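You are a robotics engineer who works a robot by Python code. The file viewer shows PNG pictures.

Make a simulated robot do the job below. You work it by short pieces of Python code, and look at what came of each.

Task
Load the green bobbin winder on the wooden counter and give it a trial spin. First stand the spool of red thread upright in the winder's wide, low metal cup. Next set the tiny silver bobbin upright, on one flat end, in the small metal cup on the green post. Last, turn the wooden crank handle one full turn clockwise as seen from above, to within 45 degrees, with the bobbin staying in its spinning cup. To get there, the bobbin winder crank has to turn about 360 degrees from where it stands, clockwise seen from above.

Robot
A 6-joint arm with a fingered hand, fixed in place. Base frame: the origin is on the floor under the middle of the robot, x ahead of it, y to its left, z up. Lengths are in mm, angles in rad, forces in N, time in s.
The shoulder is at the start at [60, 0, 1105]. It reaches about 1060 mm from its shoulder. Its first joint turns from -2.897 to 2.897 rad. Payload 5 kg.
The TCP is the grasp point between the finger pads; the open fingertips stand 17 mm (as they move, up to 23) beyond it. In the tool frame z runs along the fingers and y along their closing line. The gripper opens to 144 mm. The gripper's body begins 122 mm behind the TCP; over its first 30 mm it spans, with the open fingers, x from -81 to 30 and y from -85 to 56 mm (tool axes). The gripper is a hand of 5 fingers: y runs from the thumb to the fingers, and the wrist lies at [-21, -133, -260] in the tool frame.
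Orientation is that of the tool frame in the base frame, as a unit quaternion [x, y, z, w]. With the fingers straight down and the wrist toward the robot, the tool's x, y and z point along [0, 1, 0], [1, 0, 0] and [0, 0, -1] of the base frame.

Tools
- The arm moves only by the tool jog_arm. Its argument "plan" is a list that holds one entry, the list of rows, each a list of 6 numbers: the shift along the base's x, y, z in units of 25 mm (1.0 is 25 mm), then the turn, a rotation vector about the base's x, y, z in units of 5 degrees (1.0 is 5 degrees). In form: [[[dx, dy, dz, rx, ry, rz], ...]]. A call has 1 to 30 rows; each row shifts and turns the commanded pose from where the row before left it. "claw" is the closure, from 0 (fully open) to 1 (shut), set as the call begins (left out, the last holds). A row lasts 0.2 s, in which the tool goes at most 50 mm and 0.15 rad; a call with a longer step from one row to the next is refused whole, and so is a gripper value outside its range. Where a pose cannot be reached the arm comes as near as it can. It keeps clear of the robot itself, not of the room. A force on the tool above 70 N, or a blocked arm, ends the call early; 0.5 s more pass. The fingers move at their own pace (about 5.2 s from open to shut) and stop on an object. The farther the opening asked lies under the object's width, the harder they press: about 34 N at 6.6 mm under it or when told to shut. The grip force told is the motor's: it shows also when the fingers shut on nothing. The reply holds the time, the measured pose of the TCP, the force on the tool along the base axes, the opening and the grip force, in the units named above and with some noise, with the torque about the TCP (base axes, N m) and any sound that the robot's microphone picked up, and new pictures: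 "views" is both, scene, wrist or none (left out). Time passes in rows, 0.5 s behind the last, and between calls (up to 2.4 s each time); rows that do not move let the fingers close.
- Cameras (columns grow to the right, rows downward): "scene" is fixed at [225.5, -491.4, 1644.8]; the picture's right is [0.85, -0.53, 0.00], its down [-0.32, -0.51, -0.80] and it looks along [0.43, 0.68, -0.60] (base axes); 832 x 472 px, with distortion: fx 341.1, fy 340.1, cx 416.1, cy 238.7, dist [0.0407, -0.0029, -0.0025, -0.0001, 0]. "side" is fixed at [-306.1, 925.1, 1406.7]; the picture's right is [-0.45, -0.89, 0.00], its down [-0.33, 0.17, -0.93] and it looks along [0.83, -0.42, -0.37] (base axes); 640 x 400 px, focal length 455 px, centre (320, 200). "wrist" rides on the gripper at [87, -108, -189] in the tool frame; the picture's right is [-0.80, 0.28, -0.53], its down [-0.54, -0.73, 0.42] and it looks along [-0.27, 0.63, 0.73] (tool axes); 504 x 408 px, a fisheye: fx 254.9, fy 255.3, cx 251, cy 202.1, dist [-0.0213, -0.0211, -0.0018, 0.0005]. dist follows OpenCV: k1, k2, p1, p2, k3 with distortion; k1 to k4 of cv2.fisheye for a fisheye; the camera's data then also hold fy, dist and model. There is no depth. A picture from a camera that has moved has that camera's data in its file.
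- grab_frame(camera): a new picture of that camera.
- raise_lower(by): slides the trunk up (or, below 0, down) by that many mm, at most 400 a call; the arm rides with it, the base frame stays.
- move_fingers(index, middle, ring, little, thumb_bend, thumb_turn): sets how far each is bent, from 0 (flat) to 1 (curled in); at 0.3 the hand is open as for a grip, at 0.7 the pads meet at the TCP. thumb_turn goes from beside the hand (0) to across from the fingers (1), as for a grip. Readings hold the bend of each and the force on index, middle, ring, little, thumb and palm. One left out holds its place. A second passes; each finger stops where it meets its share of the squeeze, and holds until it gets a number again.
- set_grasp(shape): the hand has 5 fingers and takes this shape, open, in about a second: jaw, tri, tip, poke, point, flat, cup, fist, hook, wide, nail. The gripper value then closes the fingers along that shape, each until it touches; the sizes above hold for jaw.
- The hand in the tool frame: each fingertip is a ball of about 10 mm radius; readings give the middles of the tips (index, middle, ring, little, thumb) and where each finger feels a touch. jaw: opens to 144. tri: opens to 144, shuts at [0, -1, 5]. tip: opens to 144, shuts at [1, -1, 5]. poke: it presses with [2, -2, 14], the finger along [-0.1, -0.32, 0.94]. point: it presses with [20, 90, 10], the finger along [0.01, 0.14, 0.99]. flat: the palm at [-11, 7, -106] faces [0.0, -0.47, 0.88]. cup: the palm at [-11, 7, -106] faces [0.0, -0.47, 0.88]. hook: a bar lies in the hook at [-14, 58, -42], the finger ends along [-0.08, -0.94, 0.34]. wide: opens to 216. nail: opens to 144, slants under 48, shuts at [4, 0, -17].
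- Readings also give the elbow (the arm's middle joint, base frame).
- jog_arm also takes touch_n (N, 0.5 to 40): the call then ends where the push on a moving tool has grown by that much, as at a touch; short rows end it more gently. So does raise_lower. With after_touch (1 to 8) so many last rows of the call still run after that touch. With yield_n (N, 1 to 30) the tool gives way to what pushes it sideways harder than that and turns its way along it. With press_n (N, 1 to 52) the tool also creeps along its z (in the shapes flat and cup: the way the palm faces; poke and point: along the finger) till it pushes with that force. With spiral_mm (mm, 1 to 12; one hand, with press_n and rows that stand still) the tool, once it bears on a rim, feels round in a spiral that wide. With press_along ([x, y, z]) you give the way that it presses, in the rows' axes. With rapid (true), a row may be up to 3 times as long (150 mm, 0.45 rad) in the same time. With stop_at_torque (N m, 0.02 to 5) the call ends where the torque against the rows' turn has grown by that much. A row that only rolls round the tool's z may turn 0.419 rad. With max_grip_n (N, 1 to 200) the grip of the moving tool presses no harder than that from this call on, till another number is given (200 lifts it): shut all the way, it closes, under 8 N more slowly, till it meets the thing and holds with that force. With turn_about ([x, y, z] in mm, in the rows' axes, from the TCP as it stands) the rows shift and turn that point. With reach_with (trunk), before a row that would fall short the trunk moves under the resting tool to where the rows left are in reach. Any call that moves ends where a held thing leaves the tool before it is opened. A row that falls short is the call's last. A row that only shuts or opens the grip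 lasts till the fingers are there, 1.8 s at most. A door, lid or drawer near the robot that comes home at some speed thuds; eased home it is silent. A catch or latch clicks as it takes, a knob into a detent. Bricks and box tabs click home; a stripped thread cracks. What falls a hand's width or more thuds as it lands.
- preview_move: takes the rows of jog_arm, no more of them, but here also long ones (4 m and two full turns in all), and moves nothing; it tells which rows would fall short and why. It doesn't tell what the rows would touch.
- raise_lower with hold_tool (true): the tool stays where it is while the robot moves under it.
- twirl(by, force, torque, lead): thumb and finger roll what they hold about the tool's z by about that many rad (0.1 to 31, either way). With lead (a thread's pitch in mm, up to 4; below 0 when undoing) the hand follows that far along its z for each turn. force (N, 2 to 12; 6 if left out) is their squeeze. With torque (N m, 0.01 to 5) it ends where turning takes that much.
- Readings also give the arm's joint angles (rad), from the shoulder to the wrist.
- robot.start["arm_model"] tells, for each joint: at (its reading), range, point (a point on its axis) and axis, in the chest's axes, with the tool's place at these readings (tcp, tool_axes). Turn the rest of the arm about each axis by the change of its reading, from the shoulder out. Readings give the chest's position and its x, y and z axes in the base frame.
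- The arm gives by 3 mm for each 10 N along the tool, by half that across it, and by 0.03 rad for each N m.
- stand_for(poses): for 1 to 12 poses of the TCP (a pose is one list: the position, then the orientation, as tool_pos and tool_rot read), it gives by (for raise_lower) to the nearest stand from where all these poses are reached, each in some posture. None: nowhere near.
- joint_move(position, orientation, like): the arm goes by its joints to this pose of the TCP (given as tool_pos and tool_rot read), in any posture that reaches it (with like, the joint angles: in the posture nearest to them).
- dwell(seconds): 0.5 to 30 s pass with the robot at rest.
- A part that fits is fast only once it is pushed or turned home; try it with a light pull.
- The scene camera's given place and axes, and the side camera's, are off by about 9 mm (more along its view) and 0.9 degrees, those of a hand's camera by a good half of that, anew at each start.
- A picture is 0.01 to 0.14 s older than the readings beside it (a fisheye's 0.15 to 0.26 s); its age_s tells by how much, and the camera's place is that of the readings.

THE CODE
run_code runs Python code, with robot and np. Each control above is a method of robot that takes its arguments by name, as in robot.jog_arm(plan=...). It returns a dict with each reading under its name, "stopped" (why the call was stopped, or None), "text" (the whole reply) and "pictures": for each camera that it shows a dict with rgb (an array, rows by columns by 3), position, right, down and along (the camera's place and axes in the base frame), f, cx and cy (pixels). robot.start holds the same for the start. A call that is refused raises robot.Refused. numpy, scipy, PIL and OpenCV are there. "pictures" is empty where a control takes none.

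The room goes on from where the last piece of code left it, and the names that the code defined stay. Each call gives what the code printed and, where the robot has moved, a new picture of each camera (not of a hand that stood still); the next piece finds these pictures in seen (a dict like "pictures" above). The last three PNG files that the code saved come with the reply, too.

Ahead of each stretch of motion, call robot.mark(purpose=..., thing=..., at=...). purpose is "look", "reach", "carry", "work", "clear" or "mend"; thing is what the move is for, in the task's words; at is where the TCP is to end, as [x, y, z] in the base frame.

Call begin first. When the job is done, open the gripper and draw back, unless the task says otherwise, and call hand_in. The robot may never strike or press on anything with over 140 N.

Request:
begin()

```text
The code runs in /workdir/runs/start0.
t: 0.0
tool_pos: [452.4, 294.6, 1289.1]
tool_rot: [0.707, 0.707, -0.001, 0.001]
contact_force: [-0.8, 0.9, -0.6]
torque: [0.0, -0.01, 0.0]
gripper_width: 143.7
finger_force: 0.0
shape: jaw
bend: [0.3, 0.3, 0.3, 0.3, 0.3, 0.97]
finger forces: [0.0, 0.0, 0.0, 0.0, 0.0, 0.0]
fingertips: [[9.6, 81.1, 5.4], [-16.0, 82.0, 5.4], [-39.2, 81.9, 0.2], [-61.2, 80.3, -26.0], [0.1, -81.9, 2.4]]
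joint angles: [-0.815, -0.185, 0.0, 1.63, -0.911, 1.492, 0.429]
elbow: [41.5, -17.1, 1459.0]
trunk travel left (down, up): [-514.0, 76.0]
chest position: [0.5, 1.5, 1105.1]
chest axes: [[1.0, -0.0002, -0.0003], [0.0002, 1.0, -0.001], [0.0003, 0.001, 1.0]]
at 0 s; pictures: scene, wrist, side
```

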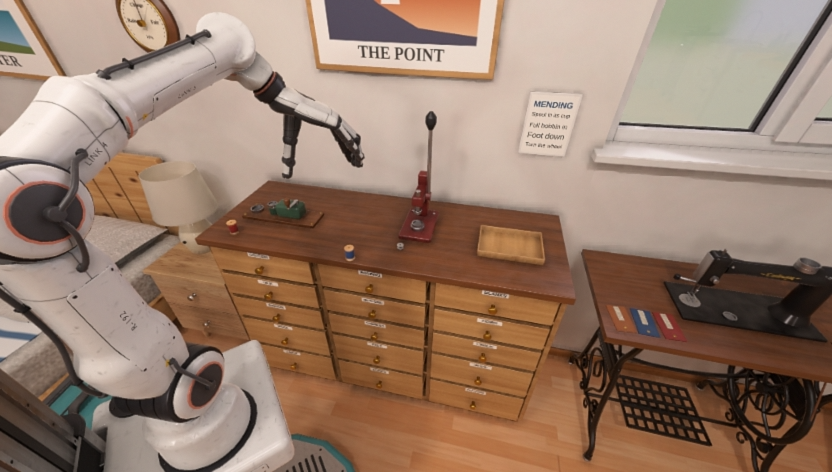

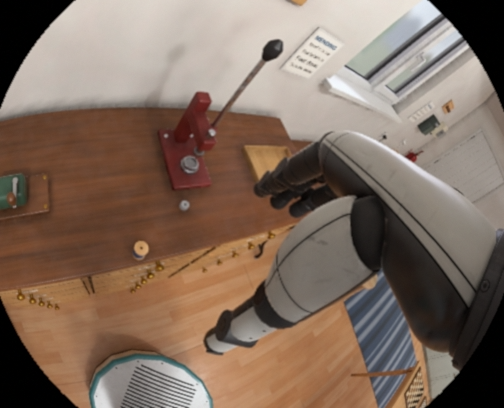

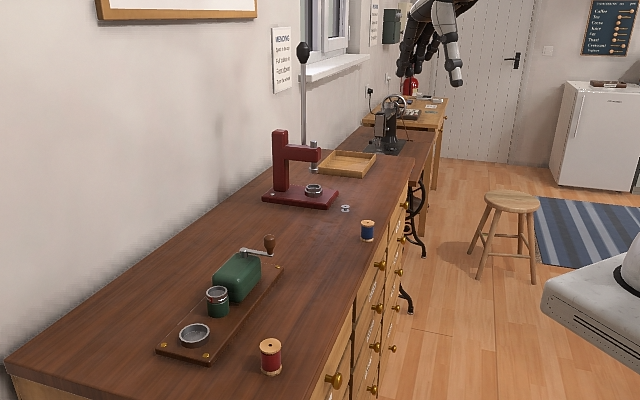

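```python
import numpy as np, cv2
from PIL import Image
s=robot.start
for k,v in s.items():
    if k!='pictures': print(k,':',v)
for c,p in s['pictures'].items():
    print(c,{k:(v if k!='rgb' else v.shape) for k,v in p.items()})
def crop(p,box,sc,name):
    im=Image.fromarray(p['rgb'] if isinstance(p,dict) else p).crop(box)
    im=im.resize((im.width*sc,im.height*sc),Image.BICUBIC); im.save(name)
P=s['pictures']
crop(P['side'],(140,220,320,390),6,'a.png')
crop(P['scene'],(210,180,430,270),6,'b.png')
crop(P['side'],(300,170,400,260),10,'c.png')
```

```text
stopped : None
text : t: 0.0
tool_pos: [452.4, 294.6, 1289.1]
tool_rot: [0.707, 0.707, -0.001, 0.001]
contact_force: [-0.8, 0.9, -0.6]
torque: [0.0, -0.01, 0.0]
gripper_width: 143.7
finger_force: 0.0
shape: jaw
bend: [0.3, 0.3, 0.3, 0.3, 0.3, 0.97]
finger forces: [0.0, 0.0, 0.0, 0.0, 0.0, 0.0]
fingertips: [[9.6, 81.1, 5.4], [-16.0, 82.0, 5.4], [-39.2, 81.9, 0.2], [-61.2, 80.3, -26.0], [0.1, -81.9, 2.4]]
joint angles: [-0.815, -0.185, 0.0, 1.63, -0.911, 1.492, 0.429]
elbow: [41.5, -17.1, 1459.0]
trunk travel left (down, up): [-514.0, 76.0]
chest position: [0.5, 1.5, 1105.1]
chest axes: [[1.0, -0.0002, -0.0003], [0.0002, 1.0, -0.001], [0.0003, 0.001, 1.0]]
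t : 0.0
tool_pos : [452.4, 294.6, 1289.1]
tool_rot : [0.707, 0.707, -0.001, 0.001]
contact_force : [-0.8, 0.9, -0.6]
torque : [0.0, -0.01, 0.0]
gripper_width : 143.7
finger_force : 0.0
shape : jaw
bend : [0.3, 0.3, 0.3, 0.3, 0.3, 0.97]
finger forces : [0.0, 0.0, 0.0, 0.0, 0.0, 0.0]
fingertips : [[9.6, 81.1, 5.4], [-16.0, 82.0, 5.4], [-39.2, 81.9, 0.2], [-61.2, 80.3, -26.0], [0.1, -81.9, 2.4]]
joint angles : [-0.815, -0.185, 0.0, 1.63, -0.911, 1.492, 0.429]
elbow : [41.5, -17.1, 1459.0]
trunk travel left (down, up) : [-514.0, 76.0]
chest position : [0.5, 1.5, 1105.1]
chest axes : [[1.0, -0.0002, -0.0003], [0.0002, 1.0, -0.001], [0.0003, 0.001, 1.0]]
arm_model : {'at': [-0.81437, -0.18483, 0.0, 1.62979, -0.91124, 1.49156, 0.42883], 'range': [[-2.86234, 2.86234], [-1.46608, 2.05949], [0.0, 0.0], [0.03491, 2.56563], [-2.86234, 2.86234], [-2.86234, 2.86234], [-3.00197, 3.00197]], 'point': [[59.7, -0.9, -171.4], [59.7, -1.1, 0.3], [46.3, -15.4, 104.6], [41.4, -20.8, 355.1], [127.4, 70.3, 410.6], [317.3, 271.6, 445.8], [359.5, 271.6, 389.9]], 'axis': [[0.0003, 0.001, -1.0], [-0.7273, 0.6864, 0.0005], [0.0, 0.0, 0.0], [-0.7273, 0.6864, 0.0005], [0.6809, 0.7214, 0.1264], [0.0138, 0.7882, -0.6153], [0.602, 0.0007, -0.7985]], 'slides': [False, False, False, False, False, False, False], 'tcp': [450.7, 293.1, 185.7], 'tool_axes': [[0.0002, 1.0, 0.001], [1.0, -0.0002, 0.0003], [0.0003, 0.001, -1.0]]}
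scene {'position': array([ 225.5, -491.4, 1644.8]), 'right': array([ 0.8462, -0.5329,  0.    ]), 'down': array([-0.32  , -0.5081, -0.7997]), 'along': array([ 0.4262,  0.6766, -0.6004]), 'f': 341.1, 'cx': 416.1, 'cy': 238.7, 'fy': 340.1, 'dist': array([ 0.0407, -0.0029, -0.0025, -0.0001,  0.    ]), 'model': 'radial', 'age_s': 0.098, 'rgb': (472, 832, 3)}
wrist {'position': array([ 342.9,  381.2, 1478.7]), 'right': array([ 0.2841, -0.7966,  0.5336]), 'down': array([-0.726 , -0.5423, -0.4229]), 'along': array([ 0.6262, -0.2672, -0.7324]), 'f': 254.9, 'cx': 251.0, 'cy': 202.1, 'fy': 255.3, 'dist': array([-0.0213, -0.0211, -0.0018,  0.0005]), 'model': 'fisheye', 'age_s': 0.195, 'rgb': (408, 504, 3)}
side {'position': array([-306.1,  925.1, 1406.7]), 'right': array([-0.4474, -0.8943,  0.    ]), 'down': array([-0.3308,  0.1655, -0.9291]), 'along': array([ 0.8309, -0.4157, -0.3699]), 'f': 455.1, 'cx': 320.0, 'cy': 200.0, 'age_s': 0.1, 'rgb': (400, 640, 3)}
at 0 s; pictures: a.png, b.png, c.png
```

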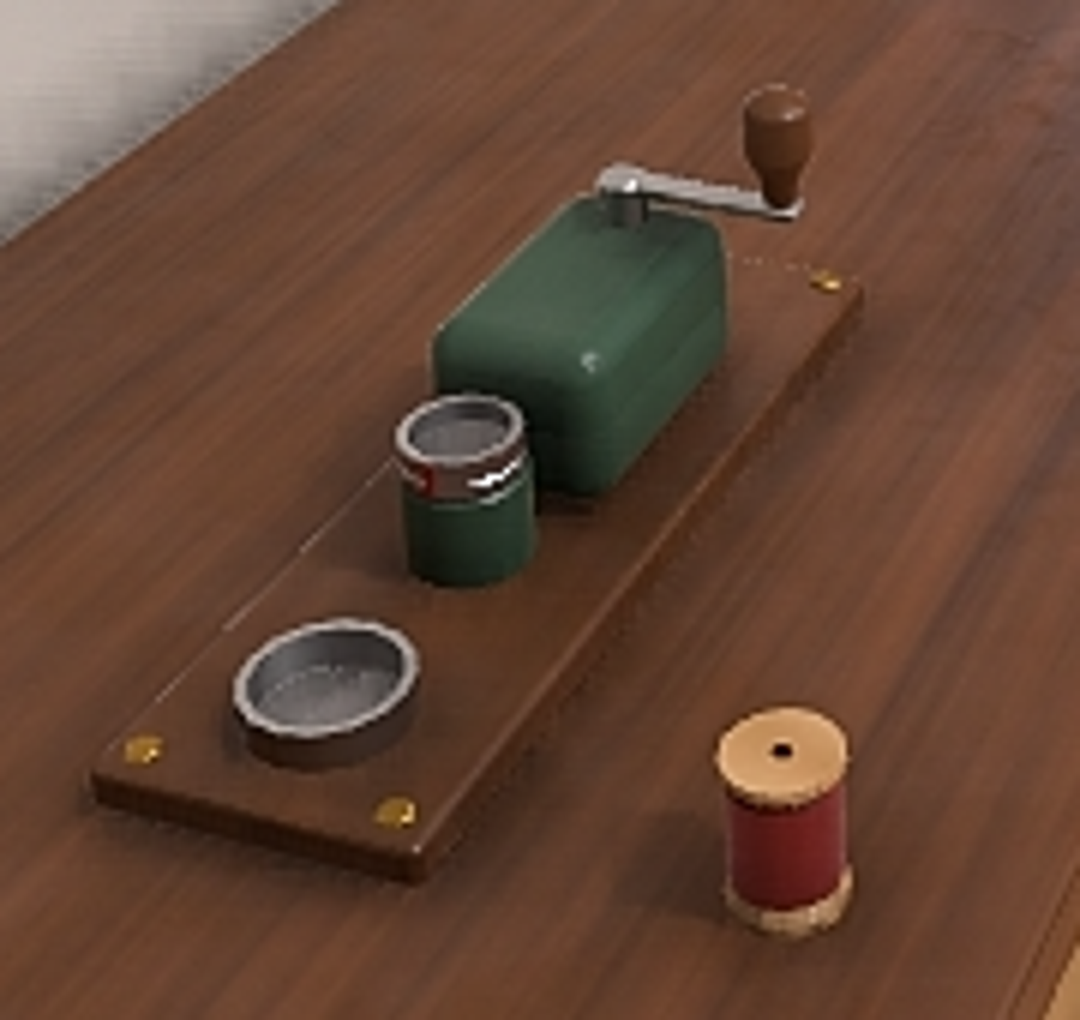

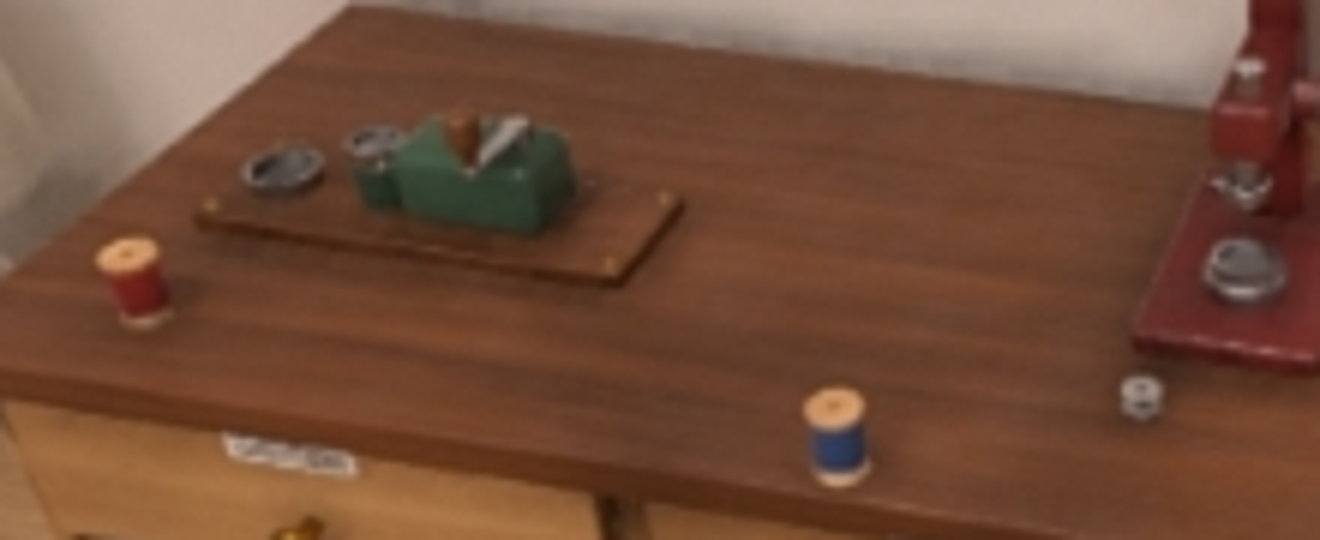

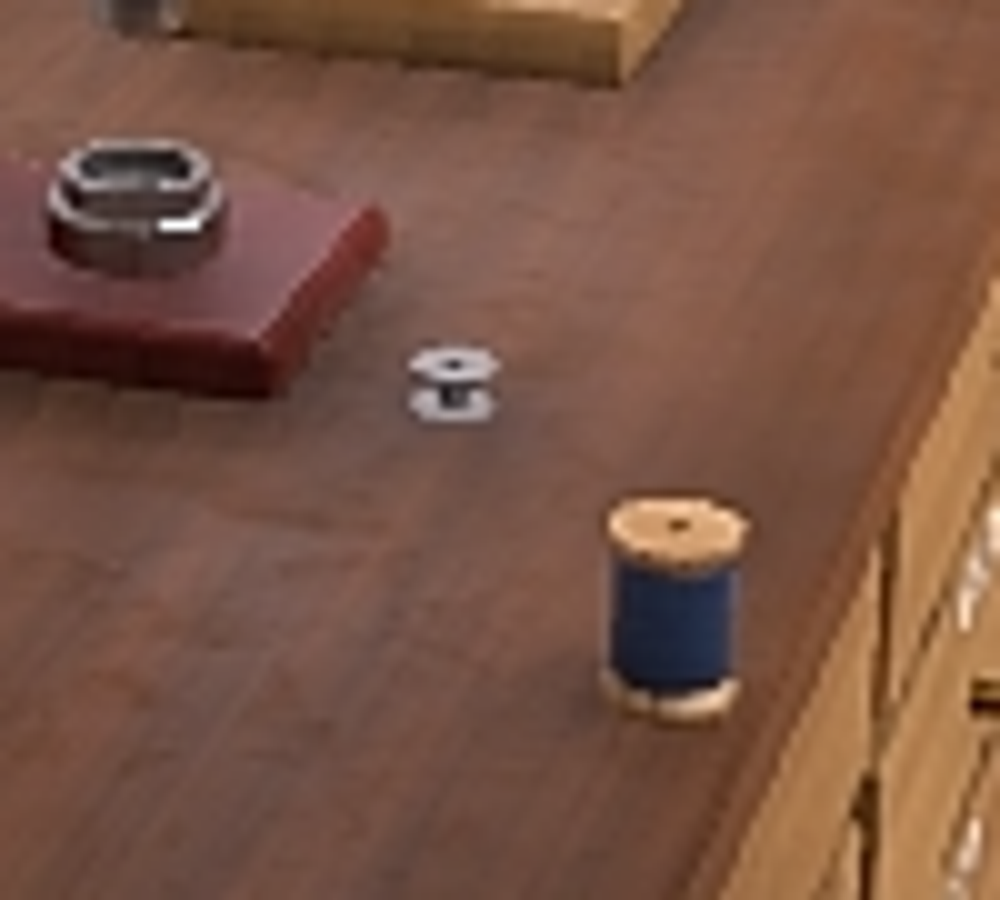

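```python
from scipy.spatial.transform import Rotation as Rot
def grab(c,n=6):
    acc=None
    for i in range(n):
        r=robot.grab_frame(camera=c); p=r['pictures'][c]
        acc=p['rgb'].astype(float) if acc is None else acc+p['rgb']
    p=dict(p); p['rgb']=(acc/n).round().astype(np.uint8); p['t']=r.get('t'); p['read']={k:v for k,v in r.items() if k!='pictures'}
    return p
A={c:grab(c) for c in ['scene','side','wrist']}
print(A['wrist']['read'])
for c in A: print(c,A[c]['position'],A[c]['along'])
from PIL import ImageDraw
def cropg(p,box,sc,name=None,step=10,pts=None,gamma=1.0):
    a=p['rgb'] if isinstance(p,dict) else p
    if gamma!=1: a=(255*(a/255.)**gamma).astype(np.uint8)
    im=Image.fromarray(a).crop(box)
    im=im.resize((im.width*sc,im.height*sc),Image.BICUBIC)
    d=ImageDraw.Draw(im)
    for x in range((box[0]//step+1)*step,box[2],step):
        X=(x-box[0]+0.5)*sc; d.line([X,0,X,8],fill=(0,255,255)); d.text((X+2,8),str(x),fill=(0,255,255))
    for y in range((box[1]//step+1)*step,box[3],step):
        Y=(y-box[1]+0.5)*sc; d.line([0,Y,8,Y],fill=(0,255,255)); d.text((10,Y-5),str(y),fill=(0,255,255))
    if pts is not None:
        for q in pts:
            X=(q[0]-box[0]+0.5)*sc;Y=(q[1]-box[1]+0.5)*sc
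            d.ellipse([X-1.5,Y-1.5,X+1.5,Y+1.5],fill=(0,255,0))
    if name: im.save(name)
    return im
cropg(A['wrist'],(0,80,310,330),4,'a.png',20)
cropg(A['scene'],(180,100,600,320),3,'b.png',20)
cropg(A['side'],(220,0,480,260),4,'c.png',20)
```

```text
{'stopped': None, 'text': 'taken', 'taken': ''}
scene [ 225.5 -491.4 1644.8] [ 0.4262  0.6766 -0.6004]
side [-306.1  925.1 1406.7] [ 0.8309 -0.4157 -0.3699]
wrist [ 342.9  381.2 1478.7] [ 0.6262 -0.2672 -0.7324]
at 0 s; pictures: a.png, b.png, c.png
```

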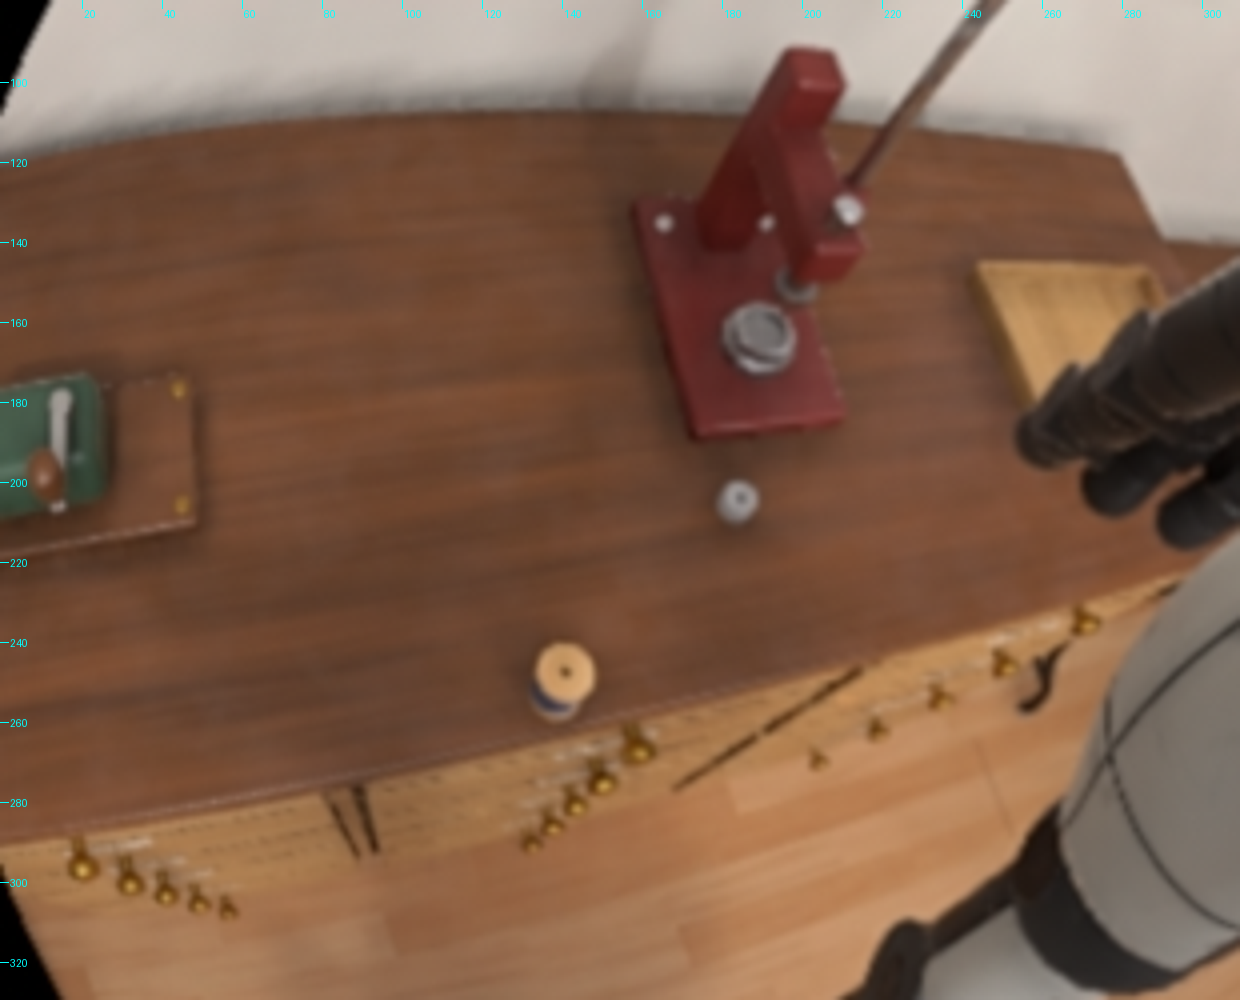

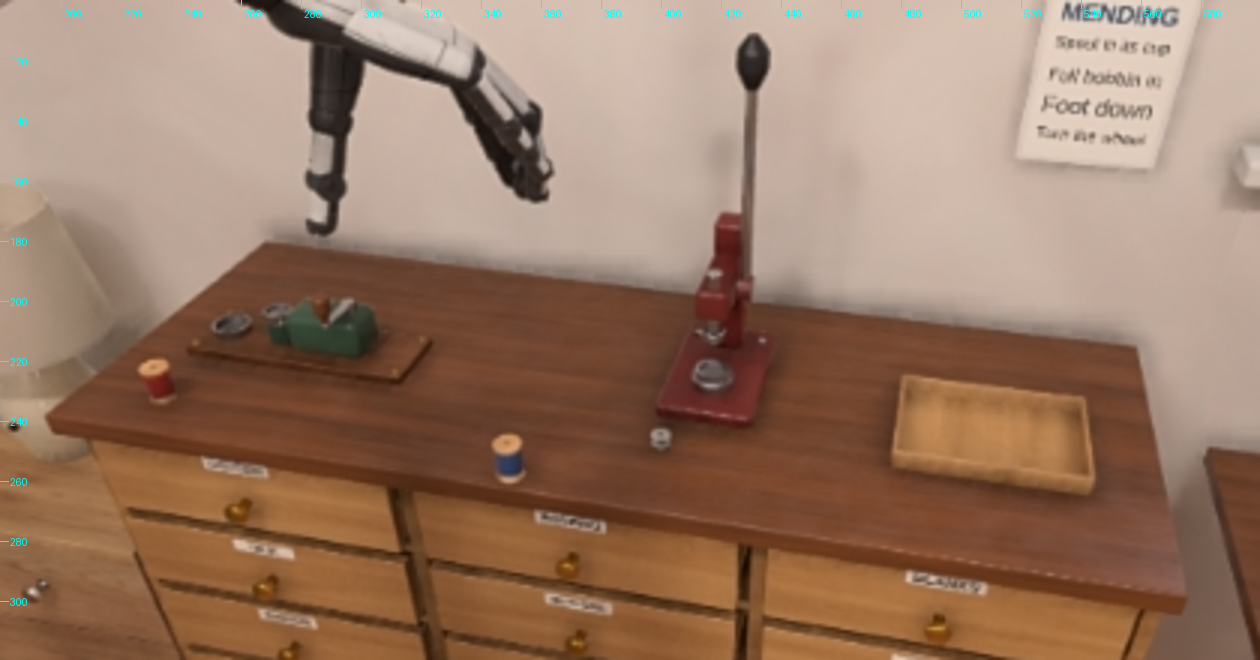

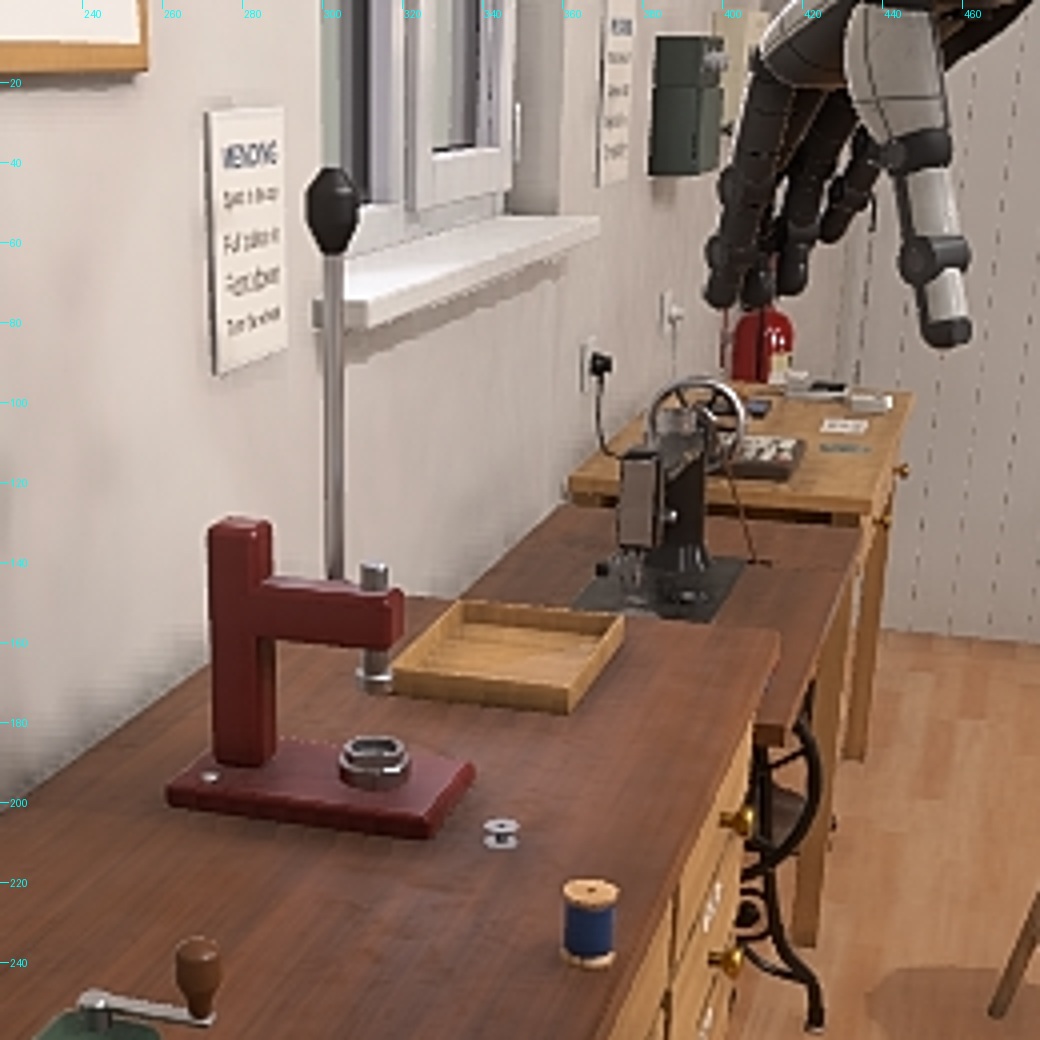

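```python
from scipy.optimize import least_squares
def camR(p):
    R=np.array([p['right'],p['down'],p['along']],float).T
    U,_,Vt=np.linalg.svd(R); return U@Vt
def campose(p,d=None):
    R=camR(p); t=np.array(p['position'],float)
    if d is not None:
        t=t+R@d[:3]; R=R@Rot.from_rotvec(d[3:6]).as_matrix()
    return R,t
def proj(p,X,d=None):
    R,t=campose(p,d); X=np.atleast_2d(np.array(X,float)); c=(X-t)@R
    f=p['f'];fy=p.get('fy',f); m=p.get('model')
    if m=='fisheye':
        r=np.hypot(c[:,0],c[:,1]); th=np.arctan2(r,c[:,2]); k=p['dist']
        td=th*(1+k[0]*th**2+k[1]*th**4+k[2]*th**6+k[3]*th**8)
        x=c[:,0]/r*td;y=c[:,1]/r*td
    else:
        x=c[:,0]/c[:,2];y=c[:,1]/c[:,2]
        if m=='radial':
            k1,k2,p1,p2,k3=p['dist'];r2=x*x+y*y;g=1+k1*r2+k2*r2**2+k3*r2**3
            x,y=x*g+2*p1*x*y+p2*(r2+2*x*x),y*g+p1*(r2+2*y*y)+2*p2*x*y
    return np.c_[f*x+p['cx'],fy*y+p['cy']]
def ray(p,uv,d=None):
    R,t=campose(p,d);f=p['f'];fy=p.get('fy',f);m=p.get('model')
    x=(uv[0]-p['cx'])/f;y=(uv[1]-p['cy'])/fy
    if m=='fisheye':
        td=np.hypot(x,y);th=td;k=p['dist']
        for i in range(30): th=td/(1+k[0]*th**2+k[1]*th**4+k[2]*th**6+k[3]*th**8)
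        v=np.array([x/td*np.sin(th),y/td*np.sin(th),np.cos(th)])
    elif m=='radial':
        K=np.array([[f,0,p['cx']],[0,fy,p['cy']],[0,0,1]])
        q=cv2.undistortPoints(np.array([[uv]],float),K,np.array(p['dist']))[0,0];v=np.array([q[0],q[1],1])
    else: v=np.array([x,y,1.])
    v=R@v;return t,v/np.linalg.norm(v)
def onz(p,uv,z,d=None):
    t,v=ray(p,uv,d);return t+v*(z-t[2])/v[2]
def tri(rs):
    M=np.zeros((3,3));b=np.zeros(3)
    for t,v in rs:
        N=np.eye(3)-np.outer(v,v);M+=N;b+=N@t
    return np.linalg.solve(M,b)
IM={'scene':(A['scene'],'scene'),'side':(A['side'],'side'),'w0':(A['wrist'],'wrist')}
OBS={
'red':{'side':(269.8,344.5),'scene':(230.8,222.0)},
'wide':{'side':(194,332.7),'scene':(256.8,206.8)},
'small':{'side':(216.2,291.2),'scene':(272.2,202.8)},
'hub':{'side':(243.2,249.2),'scene':(295.7,199.8),'w0':(14.75,179.5)},
'knob':{'side':(269,236),'scene':(286.2,199.0),'w0':(10,198)},
'sc_nf':{'side':(205.5,354.7),'scene':(244.7,213.7)},
'sc_ff':{'side':(277,266.2),'scene':(311.3,223.7),'w0':(45,205.75)},
'sc_fb':{'scene':(320.3,212.7),'w0':(44.25,176.5)},
'blue':{'side':(367.5,222),'scene':(348.5,247.2),'w0':(140.75,247.5)},
'bob':{'side':(344.9,205.9),'scene':(399.7,244),'w0':(184.75,203.75)},
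'ram':{'side':(313,141.5),'scene':(417.7,190.7),'w0':(211.75,131.75)},
'pcup':{'side':(313,186),'scene':(417,223.2),'w0':(190,162.75)},
'pscrew':{'side':(272,193.5),'w0':(165.5,135.25)},
'lever':{'side':(302.75,51.5),'scene':(430.5,119.8),'w0':(272.5,49.5)},
}
R0=Rot.from_quat(s['tool_rot']).as_matrix();p0=np.array(s['tool_pos'])
tips=np.array(s['fingertips'])@R0.T+p0
for c in A: print(c,proj(A[c],tips).round(1).tolist())
for n,o in OBS.items():
    X=tri([ray(IM[i][0],uv) for i,uv in o.items()])
    print(n,X.round(1),{i:(proj(IM[i][0],X)[0]-uv).round(1).tolist() for i,uv in o.items()})
cropg(A['scene'],(270,120,380,190),10,'a.png',10,proj(A['scene'],tips))
cropg(A['side'],(380,30,480,100),10,'b.png',10,proj(A['side'],tips))
cropg(A['wrist'],(190,160,330,370),5,'c.png',10,proj(A['wrist'],tips))
```

```text
scene [[352.9, 156.1], [357.4, 159.5], [361.0, 160.8], [363.2, 153.9], [290.1, 171.0]]
side [[401.7, 79.0], [410.8, 78.3], [419.4, 75.3], [428.7, 62.8], [456.8, 86.5]]
wrist [[261.3, 189.4], [279.1, 201.3], [297.0, 210.3], [325.9, 212.3], [218.8, 337.7]]
red [215.3 742.2 949.3] {'side': [3.5, 4.6], 'scene': [1.1, -2.1]}
wide [317.7 834.7 932. ] {'side': [2.7, 4.0], 'scene': [0.7, -1.8]}
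small [371.  781.5 962.3] {'side': [2.8, 4.3], 'scene': [0.7, -2.2]}
hub [447.1 706.9 990.2] {'side': [2.6, 4.0], 'scene': [1.1, -2.4], 'w0': [-0.6, 0.5]}
knob [ 407.2  666.  1025.6] {'side': [3.7, 4.7], 'scene': [0.8, -2.4], 'w0': [-0.5, -1.0]}
sc_nf [269.5 827.8 920.9] {'side': [3.4, 4.8], 'scene': [0.9, -2.1]}
sc_ff [468.7 630.5 920.2] {'side': [3.0, 4.5], 'scene': [1.3, -3.1], 'w0': [-0.3, 0.7]}
sc_fb [523.1 691.1 907.7] {'scene': [1.2, -0.6], 'w0': [-1.2, 1.7]}
blue [516.  381.7 951.9] {'side': [2.4, 3.6], 'scene': [1.3, -3.2], 'w0': [0.1, 0.6]}
bob [688.5 343.8 921. ] {'side': [2.4, 3.6], 'scene': [1.2, -3.5], 'w0': [-0.2, 0.4]}
ram [ 790.8  390.5 1082. ] {'side': [2.4, 4.2], 'scene': [0.8, -3.9], 'w0': [-0.4, 0.0]}
pcup [788.9 390.7 949.8] {'side': [2.8, 4.8], 'scene': [0.9, -4.2], 'w0': [0.2, 0.0]}
pscrew [836.  500.7 940.3] {'side': [1.9, 1.4], 'w0': [-0.3, -2.3]}
lever [ 838.9  396.5 1313.3] {'side': [2.3, 5.3], 'scene': [0.4, -4.6], 'w0': [-0.7, -0.9]}
at 0 s; pictures: a.png, b.png, c.png
```

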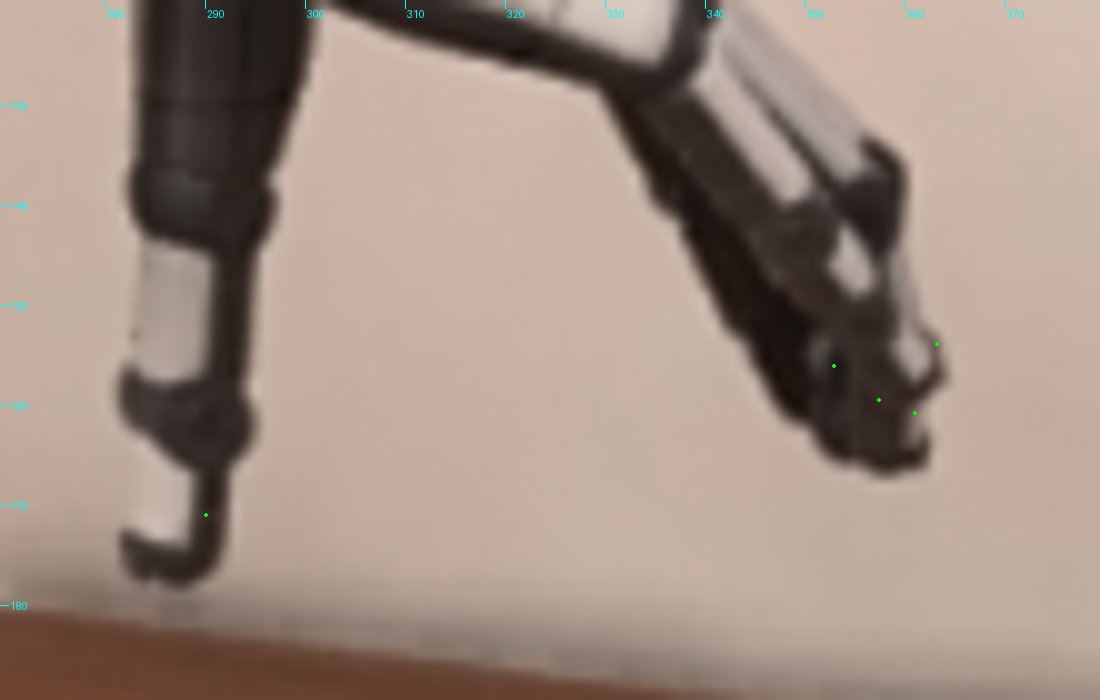

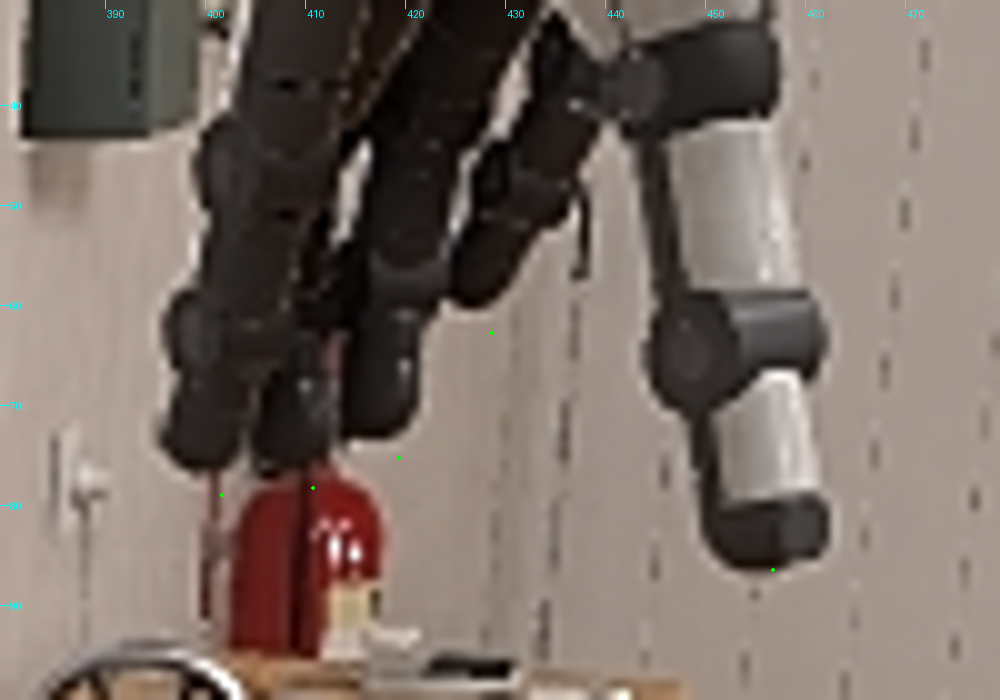

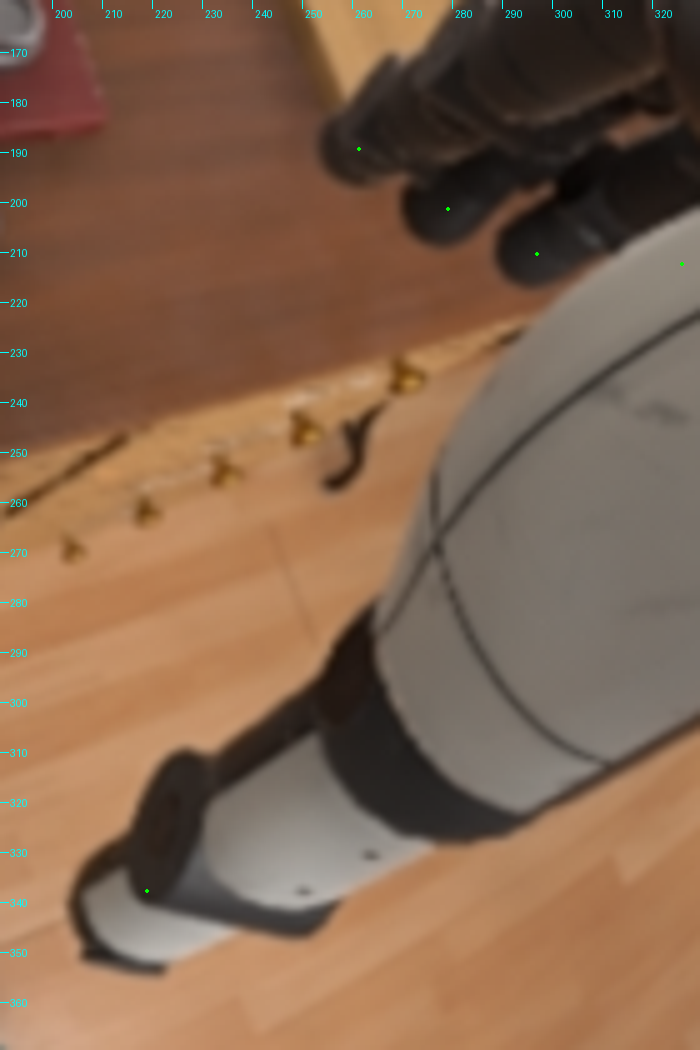

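```python
KNOWN=[('side',tips[0],(399.6,72.3),.7),('side',tips[1],(408.6,72.3),.7),('side',tips[2],(417.3,69.3),.7),('side',tips[3],(426.5,56.7),1),('side',tips[4],(455,81),.8),
('scene',tips[4],(287.5,174),.8),('scene',tips[0],(350.3,158.7),1),('scene',tips[1],(354.5,162.3),1),('scene',tips[2],(358,163.5),1),
('w0',tips[0],(260.5,189.5),1.2),('w0',tips[1],(277.5,201),1.2),('w0',tips[2],(296,209.5),1.2)]
SAMEZ=[('red','blue'),('sc_nf','sc_ff'),('sc_ff','sc_fb')]
def BA(verbose=True):
    global D,PT,DI
    names=[n for n in OBS if len(OBS[n])>1]; cams=['scene','side','wrist']
    wi=[i for i in IM if IM[i][1]=='wrist']
    X0=np.array([tri([ray(IM[i][0],uv) for i,uv in OBS[n].items()]) for n in names])
    def unpack(x):
        D={c:x[6*k:6*k+6] for k,c in enumerate(cams)}
        E={i:x[18+6*k:24+6*k] for k,i in enumerate(wi)}
        DI={i:D[IM[i][1]]+E.get(i,0) for i in IM}
        return D,E,DI,dict(zip(names,x[18+6*len(wi):].reshape(-1,3)))
    def res(x):
        D,E,DI,PT=unpack(x);r=[]
        for c in cams:
            k=0.55 if c=='wrist' else 1
            r+=list(D[c]/(k*np.array([5,5,8,.0095,.0095,.0095])))
        for i in wi: r+=list(E[i]/np.array([.5,.5,.5,.002,.002,.002]))
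        for n in names:
            for i,uv in OBS[n].items(): r+=list((proj(IM[i][0],PT[n],DI[i])[0]-uv)/0.45)
        for i,X,uv,sg in KNOWN: r+=list((proj(IM[i][0],X,DI[i])[0]-uv)/sg)
        for a,b in SAMEZ: r.append((PT[a][2]-PT[b][2])/0.5)
        return np.array(r)
    x0=np.r_[np.zeros(18+6*len(wi)),X0.ravel()]
    o=least_squares(res,x0,loss='soft_l1',f_scale=2,x_scale='jac')
    D,E,DI,PT=unpack(o.x)
    C=np.linalg.inv(o.jac.T@o.jac);sd=np.sqrt(np.diag(C))[18+6*len(wi):].reshape(-1,3)
    if verbose:
        for c in cams: print(c,D[c][:3].round(1),np.degrees(D[c][3:]).round(2))
        for k,n in enumerate(names): print(n,PT[n].round(1),sd[k].round(1),{i:(proj(IM[i][0],PT[n],DI[i])[0]-uv).round(1).tolist() for i,uv in OBS[n].items()})
        print([(i,(proj(IM[i][0],X,DI[i])[0]-uv).round(1).tolist()) for i,X,uv,sg in KNOWN])
BA()
cropg(A['side'],(250,330,295,385),20,'a.png',5)
cropg(A['side'],(170,275,240,355),14,'b.png',5)
cropg(A['side'],(230,225,290,275),18,'c.png',5)
```

```text
scene [ 4.  -1.9 -4.8] [ 0.34  0.31 -0.3 ]
side [ 1.1 -0.1  4.2] [-0.65  0.25  0.13]
wrist [ 0.5 -0.6  1. ] [-0.13  0.13  0.1 ]
red [219.6 742.  946.2] [2.6 3.  2.4] {'side': [0.0, -0.0], 'scene': [-0.0, -0.1]}
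wide [322.7 833.9 928. ] [3.  3.4 3. ] {'side': [-0.1, -0.2], 'scene': [-0.2, 0.5]}
small [376.3 780.5 958.8] [2.8 3.1 2.7] {'side': [-0.0, -0.1], 'scene': [-0.1, 0.2]}
hub [451.4 706.  986.9] [2.3 2.7 2.4] {'side': [-0.3, -0.3], 'scene': [0.1, 0.2], 'w0': [-0.0, 0.4]}
knob [ 410.8  665.4 1022.9] [2.1 2.5 2.2] {'side': [0.7, 0.4], 'scene': [-0.3, 0.0], 'w0': [-0.0, -1.2]}
sc_nf [275.3 827.7 917.2] [2.8 3.4 2.8] {'side': [0.0, 0.1], 'scene': [0.2, -0.1]}
sc_ff [473.  630.  917.1] [2.3 2.5 2.7] {'side': [0.0, 0.0], 'scene': [0.0, -0.6], 'w0': [0.1, 0.2]}
sc_fb [527.7 684.2 917.1] [2.5 3.  2.8] {'scene': [0.0, -0.1], 'w0': [-0.0, 0.0]}
blue [520.  380.2 946.2] [1.8 1.7 2.4] {'side': [-0.3, -0.1], 'scene': [-0.1, 0.2], 'w0': [0.1, 0.2]}
bob [694.1 341.2 914.7] [2.5 1.8 2.8] {'side': [-0.1, -0.3], 'scene': [0.1, 0.3], 'w0': [-0.1, 0.1]}
ram [ 797.1  387.2 1077.4] [2.8 1.7 2.2] {'side': [-0.1, -0.2], 'scene': [0.1, 0.1], 'w0': [-0.1, 0.1]}
pcup [795.2 388.2 944.4] [3.1 2.  3. ] {'side': [0.2, 0.7], 'scene': [-0.1, -0.6], 'w0': [0.3, -0.2]}
pscrew [844.7 495.7 925. ] [4.2 2.3 3.6] {'side': [0.1, 0.1], 'w0': [-0.0, -0.1]}
lever [ 844.5  392.  1310.7] [2.9 1.5 1.6] {'side': [0.1, -0.0], 'scene': [0.1, -0.1], 'w0': [-0.1, -0.0]}
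[('side', [-0.2, 0.7]), ('side', [0.1, -0.1]), ('side', [0.0, -0.1]), ('side', [0.1, -0.1]), ('side', [-0.2, -0.6]), ('scene', [0.1, -0.5]), ('scene', [0.0, 0.3]), ('scene', [0.2, 0.1]), ('scene', [0.3, 0.3]), ('w0', [-0.3, -0.3]), ('w0', [0.6, 0.1]), ('w0', [0.0, 0.6])]
at 0 s; pictures: a.png, b.png, c.png
```

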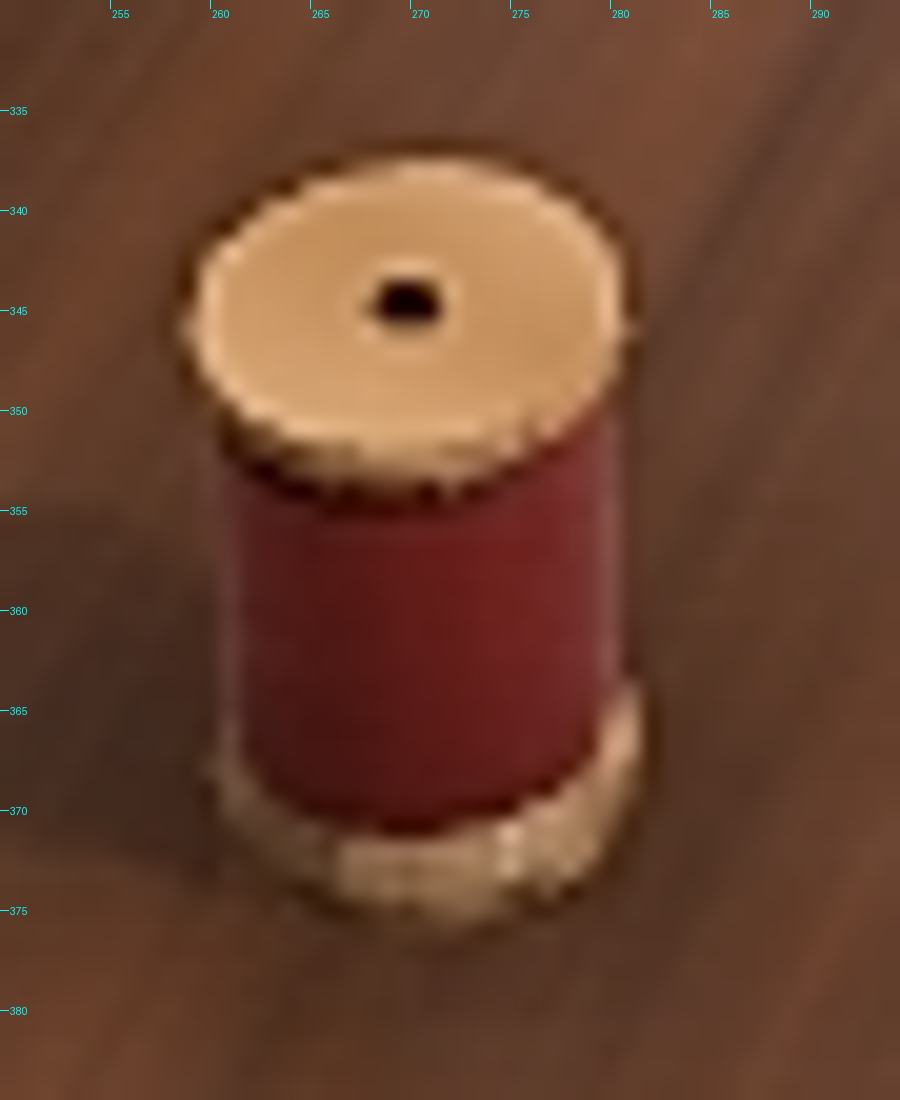

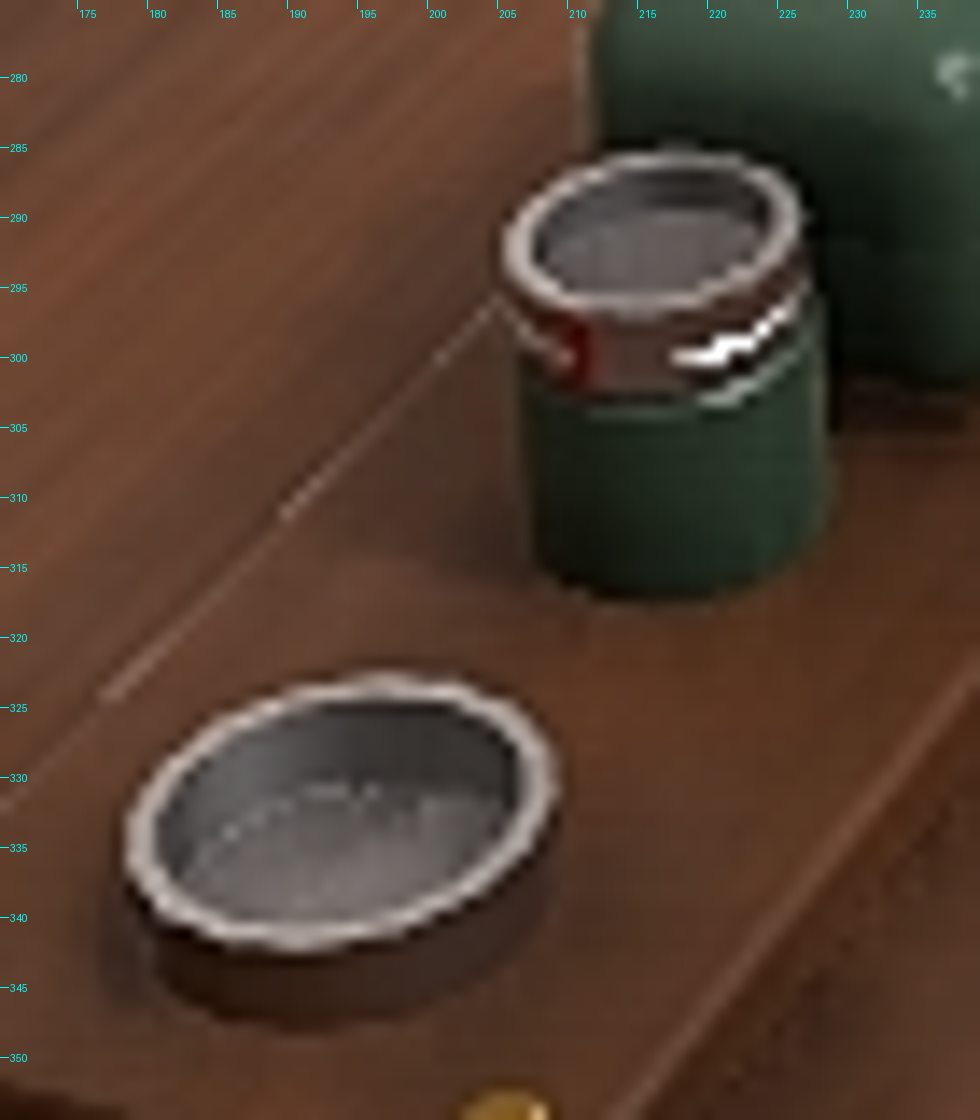

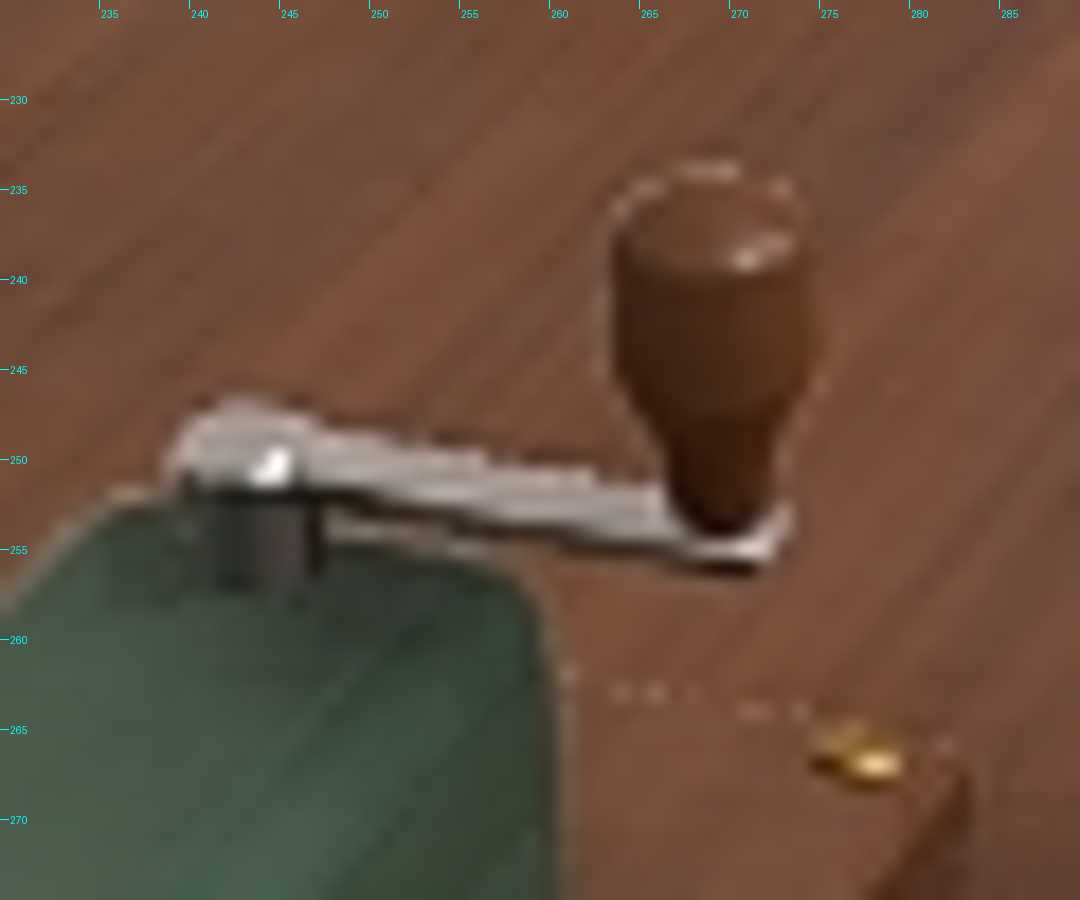

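```python
S=A['side'];dS=D['side']
def circ(c,r,n=40):
    a=np.linspace(0,2*np.pi,n,endpoint=False);return np.c_[c[0]+r*np.cos(a),c[1]+r*np.sin(a),np.full(n,c[2])]
def rad(c,uvs,p=S,d=None):
    d=D['side'] if d is None else d
    return [round(float(np.linalg.norm(onz(p,uv,c[2],d)-c)),1) for uv in uvs]
print('red',rad(PT['red'],[(259,345.5),(280.8,344),(270.5,337.3),(269,352)]))
print('wide out',rad(PT['wide'],[(178.5,335),(209.3,330),(197,322.6),(191,342.5)]),'in',rad(PT['wide'],[(180.7,335),(207,330),(197,324.4),(191,340.6)]))
print('small out',rad(PT['small'],[(205.4,292.5),(226.8,290),(217,285.3),(215,297)]),'in',rad(PT['small'],[(207.5,292.5),(224.5,290),(217,286.7),(215,295.5)]))
def zat(c,r,uv,near=True,p=S,d=None):
    d=D['side'] if d is None else d
    t,v=ray(p,uv,d);h=np.linalg.norm(v[:2]);dist=np.linalg.norm((c-t)[:2])+(-r if near else r)
    return t[2]+v[2]/h*dist
print('spool bottom',zat(PT['red'],16.5,(271,375.8)))
print('wide floor',zat(PT['wide'],21,(197,331),False),'wide base',zat(PT['wide'],24.5,(192,347.8)))
print('small floor',zat(PT['small'],15,(217,289.5),False),'post base',zat(PT['small'],20,(217,317.7)))
print('knob base',onz(S,(269.4,253),PT['hub'][2]-1,dS), 'knob w',rad(PT['knob']-[0,0,10],[(263.2,242),(275,242)]))
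print('bob',rad(PT['bob'],[(340.4,206),(349.2,206)]), zat(PT['bob'],0,(344.8,209.8)))
print('box',[onz(S,uv,972,dS).round(0) for uv in [(213,275),(238,279),(259,257),(236,252)]])
cropg(A['side'],(320,190,360,220),25,'a.png',5)
cropg(A['scene'],(385,230,415,255),30,'b.png',5)
cropg(A['wrist'],(165,180,205,215),25,'c.png',5)
```

```text
red [16.1, 16.4, 16.3, 16.3]
wide out [23.9, 24.3, 25.5, 24.1] in [20.5, 20.7, 20.8, 19.5]
small out [18.2, 18.1, 18.4, 17.7] in [14.7, 14.2, 13.9, 13.2]
spool bottom 901.5448289481125
wide floor 913.9115420880421 wide base 918.4985667305527
small floor 952.238675018951 post base 918.1049912439497
knob base [415.19146271 665.87421939 985.93698241] knob w [12.5, 10.3]
bob [12.4, 12.3] 902.138648588633
box [array([409., 776., 972.]), array([376., 740., 972.]), array([433., 681., 972.]), array([472., 714., 972.])]
at 0 s; pictures: a.png, b.png, c.png
```

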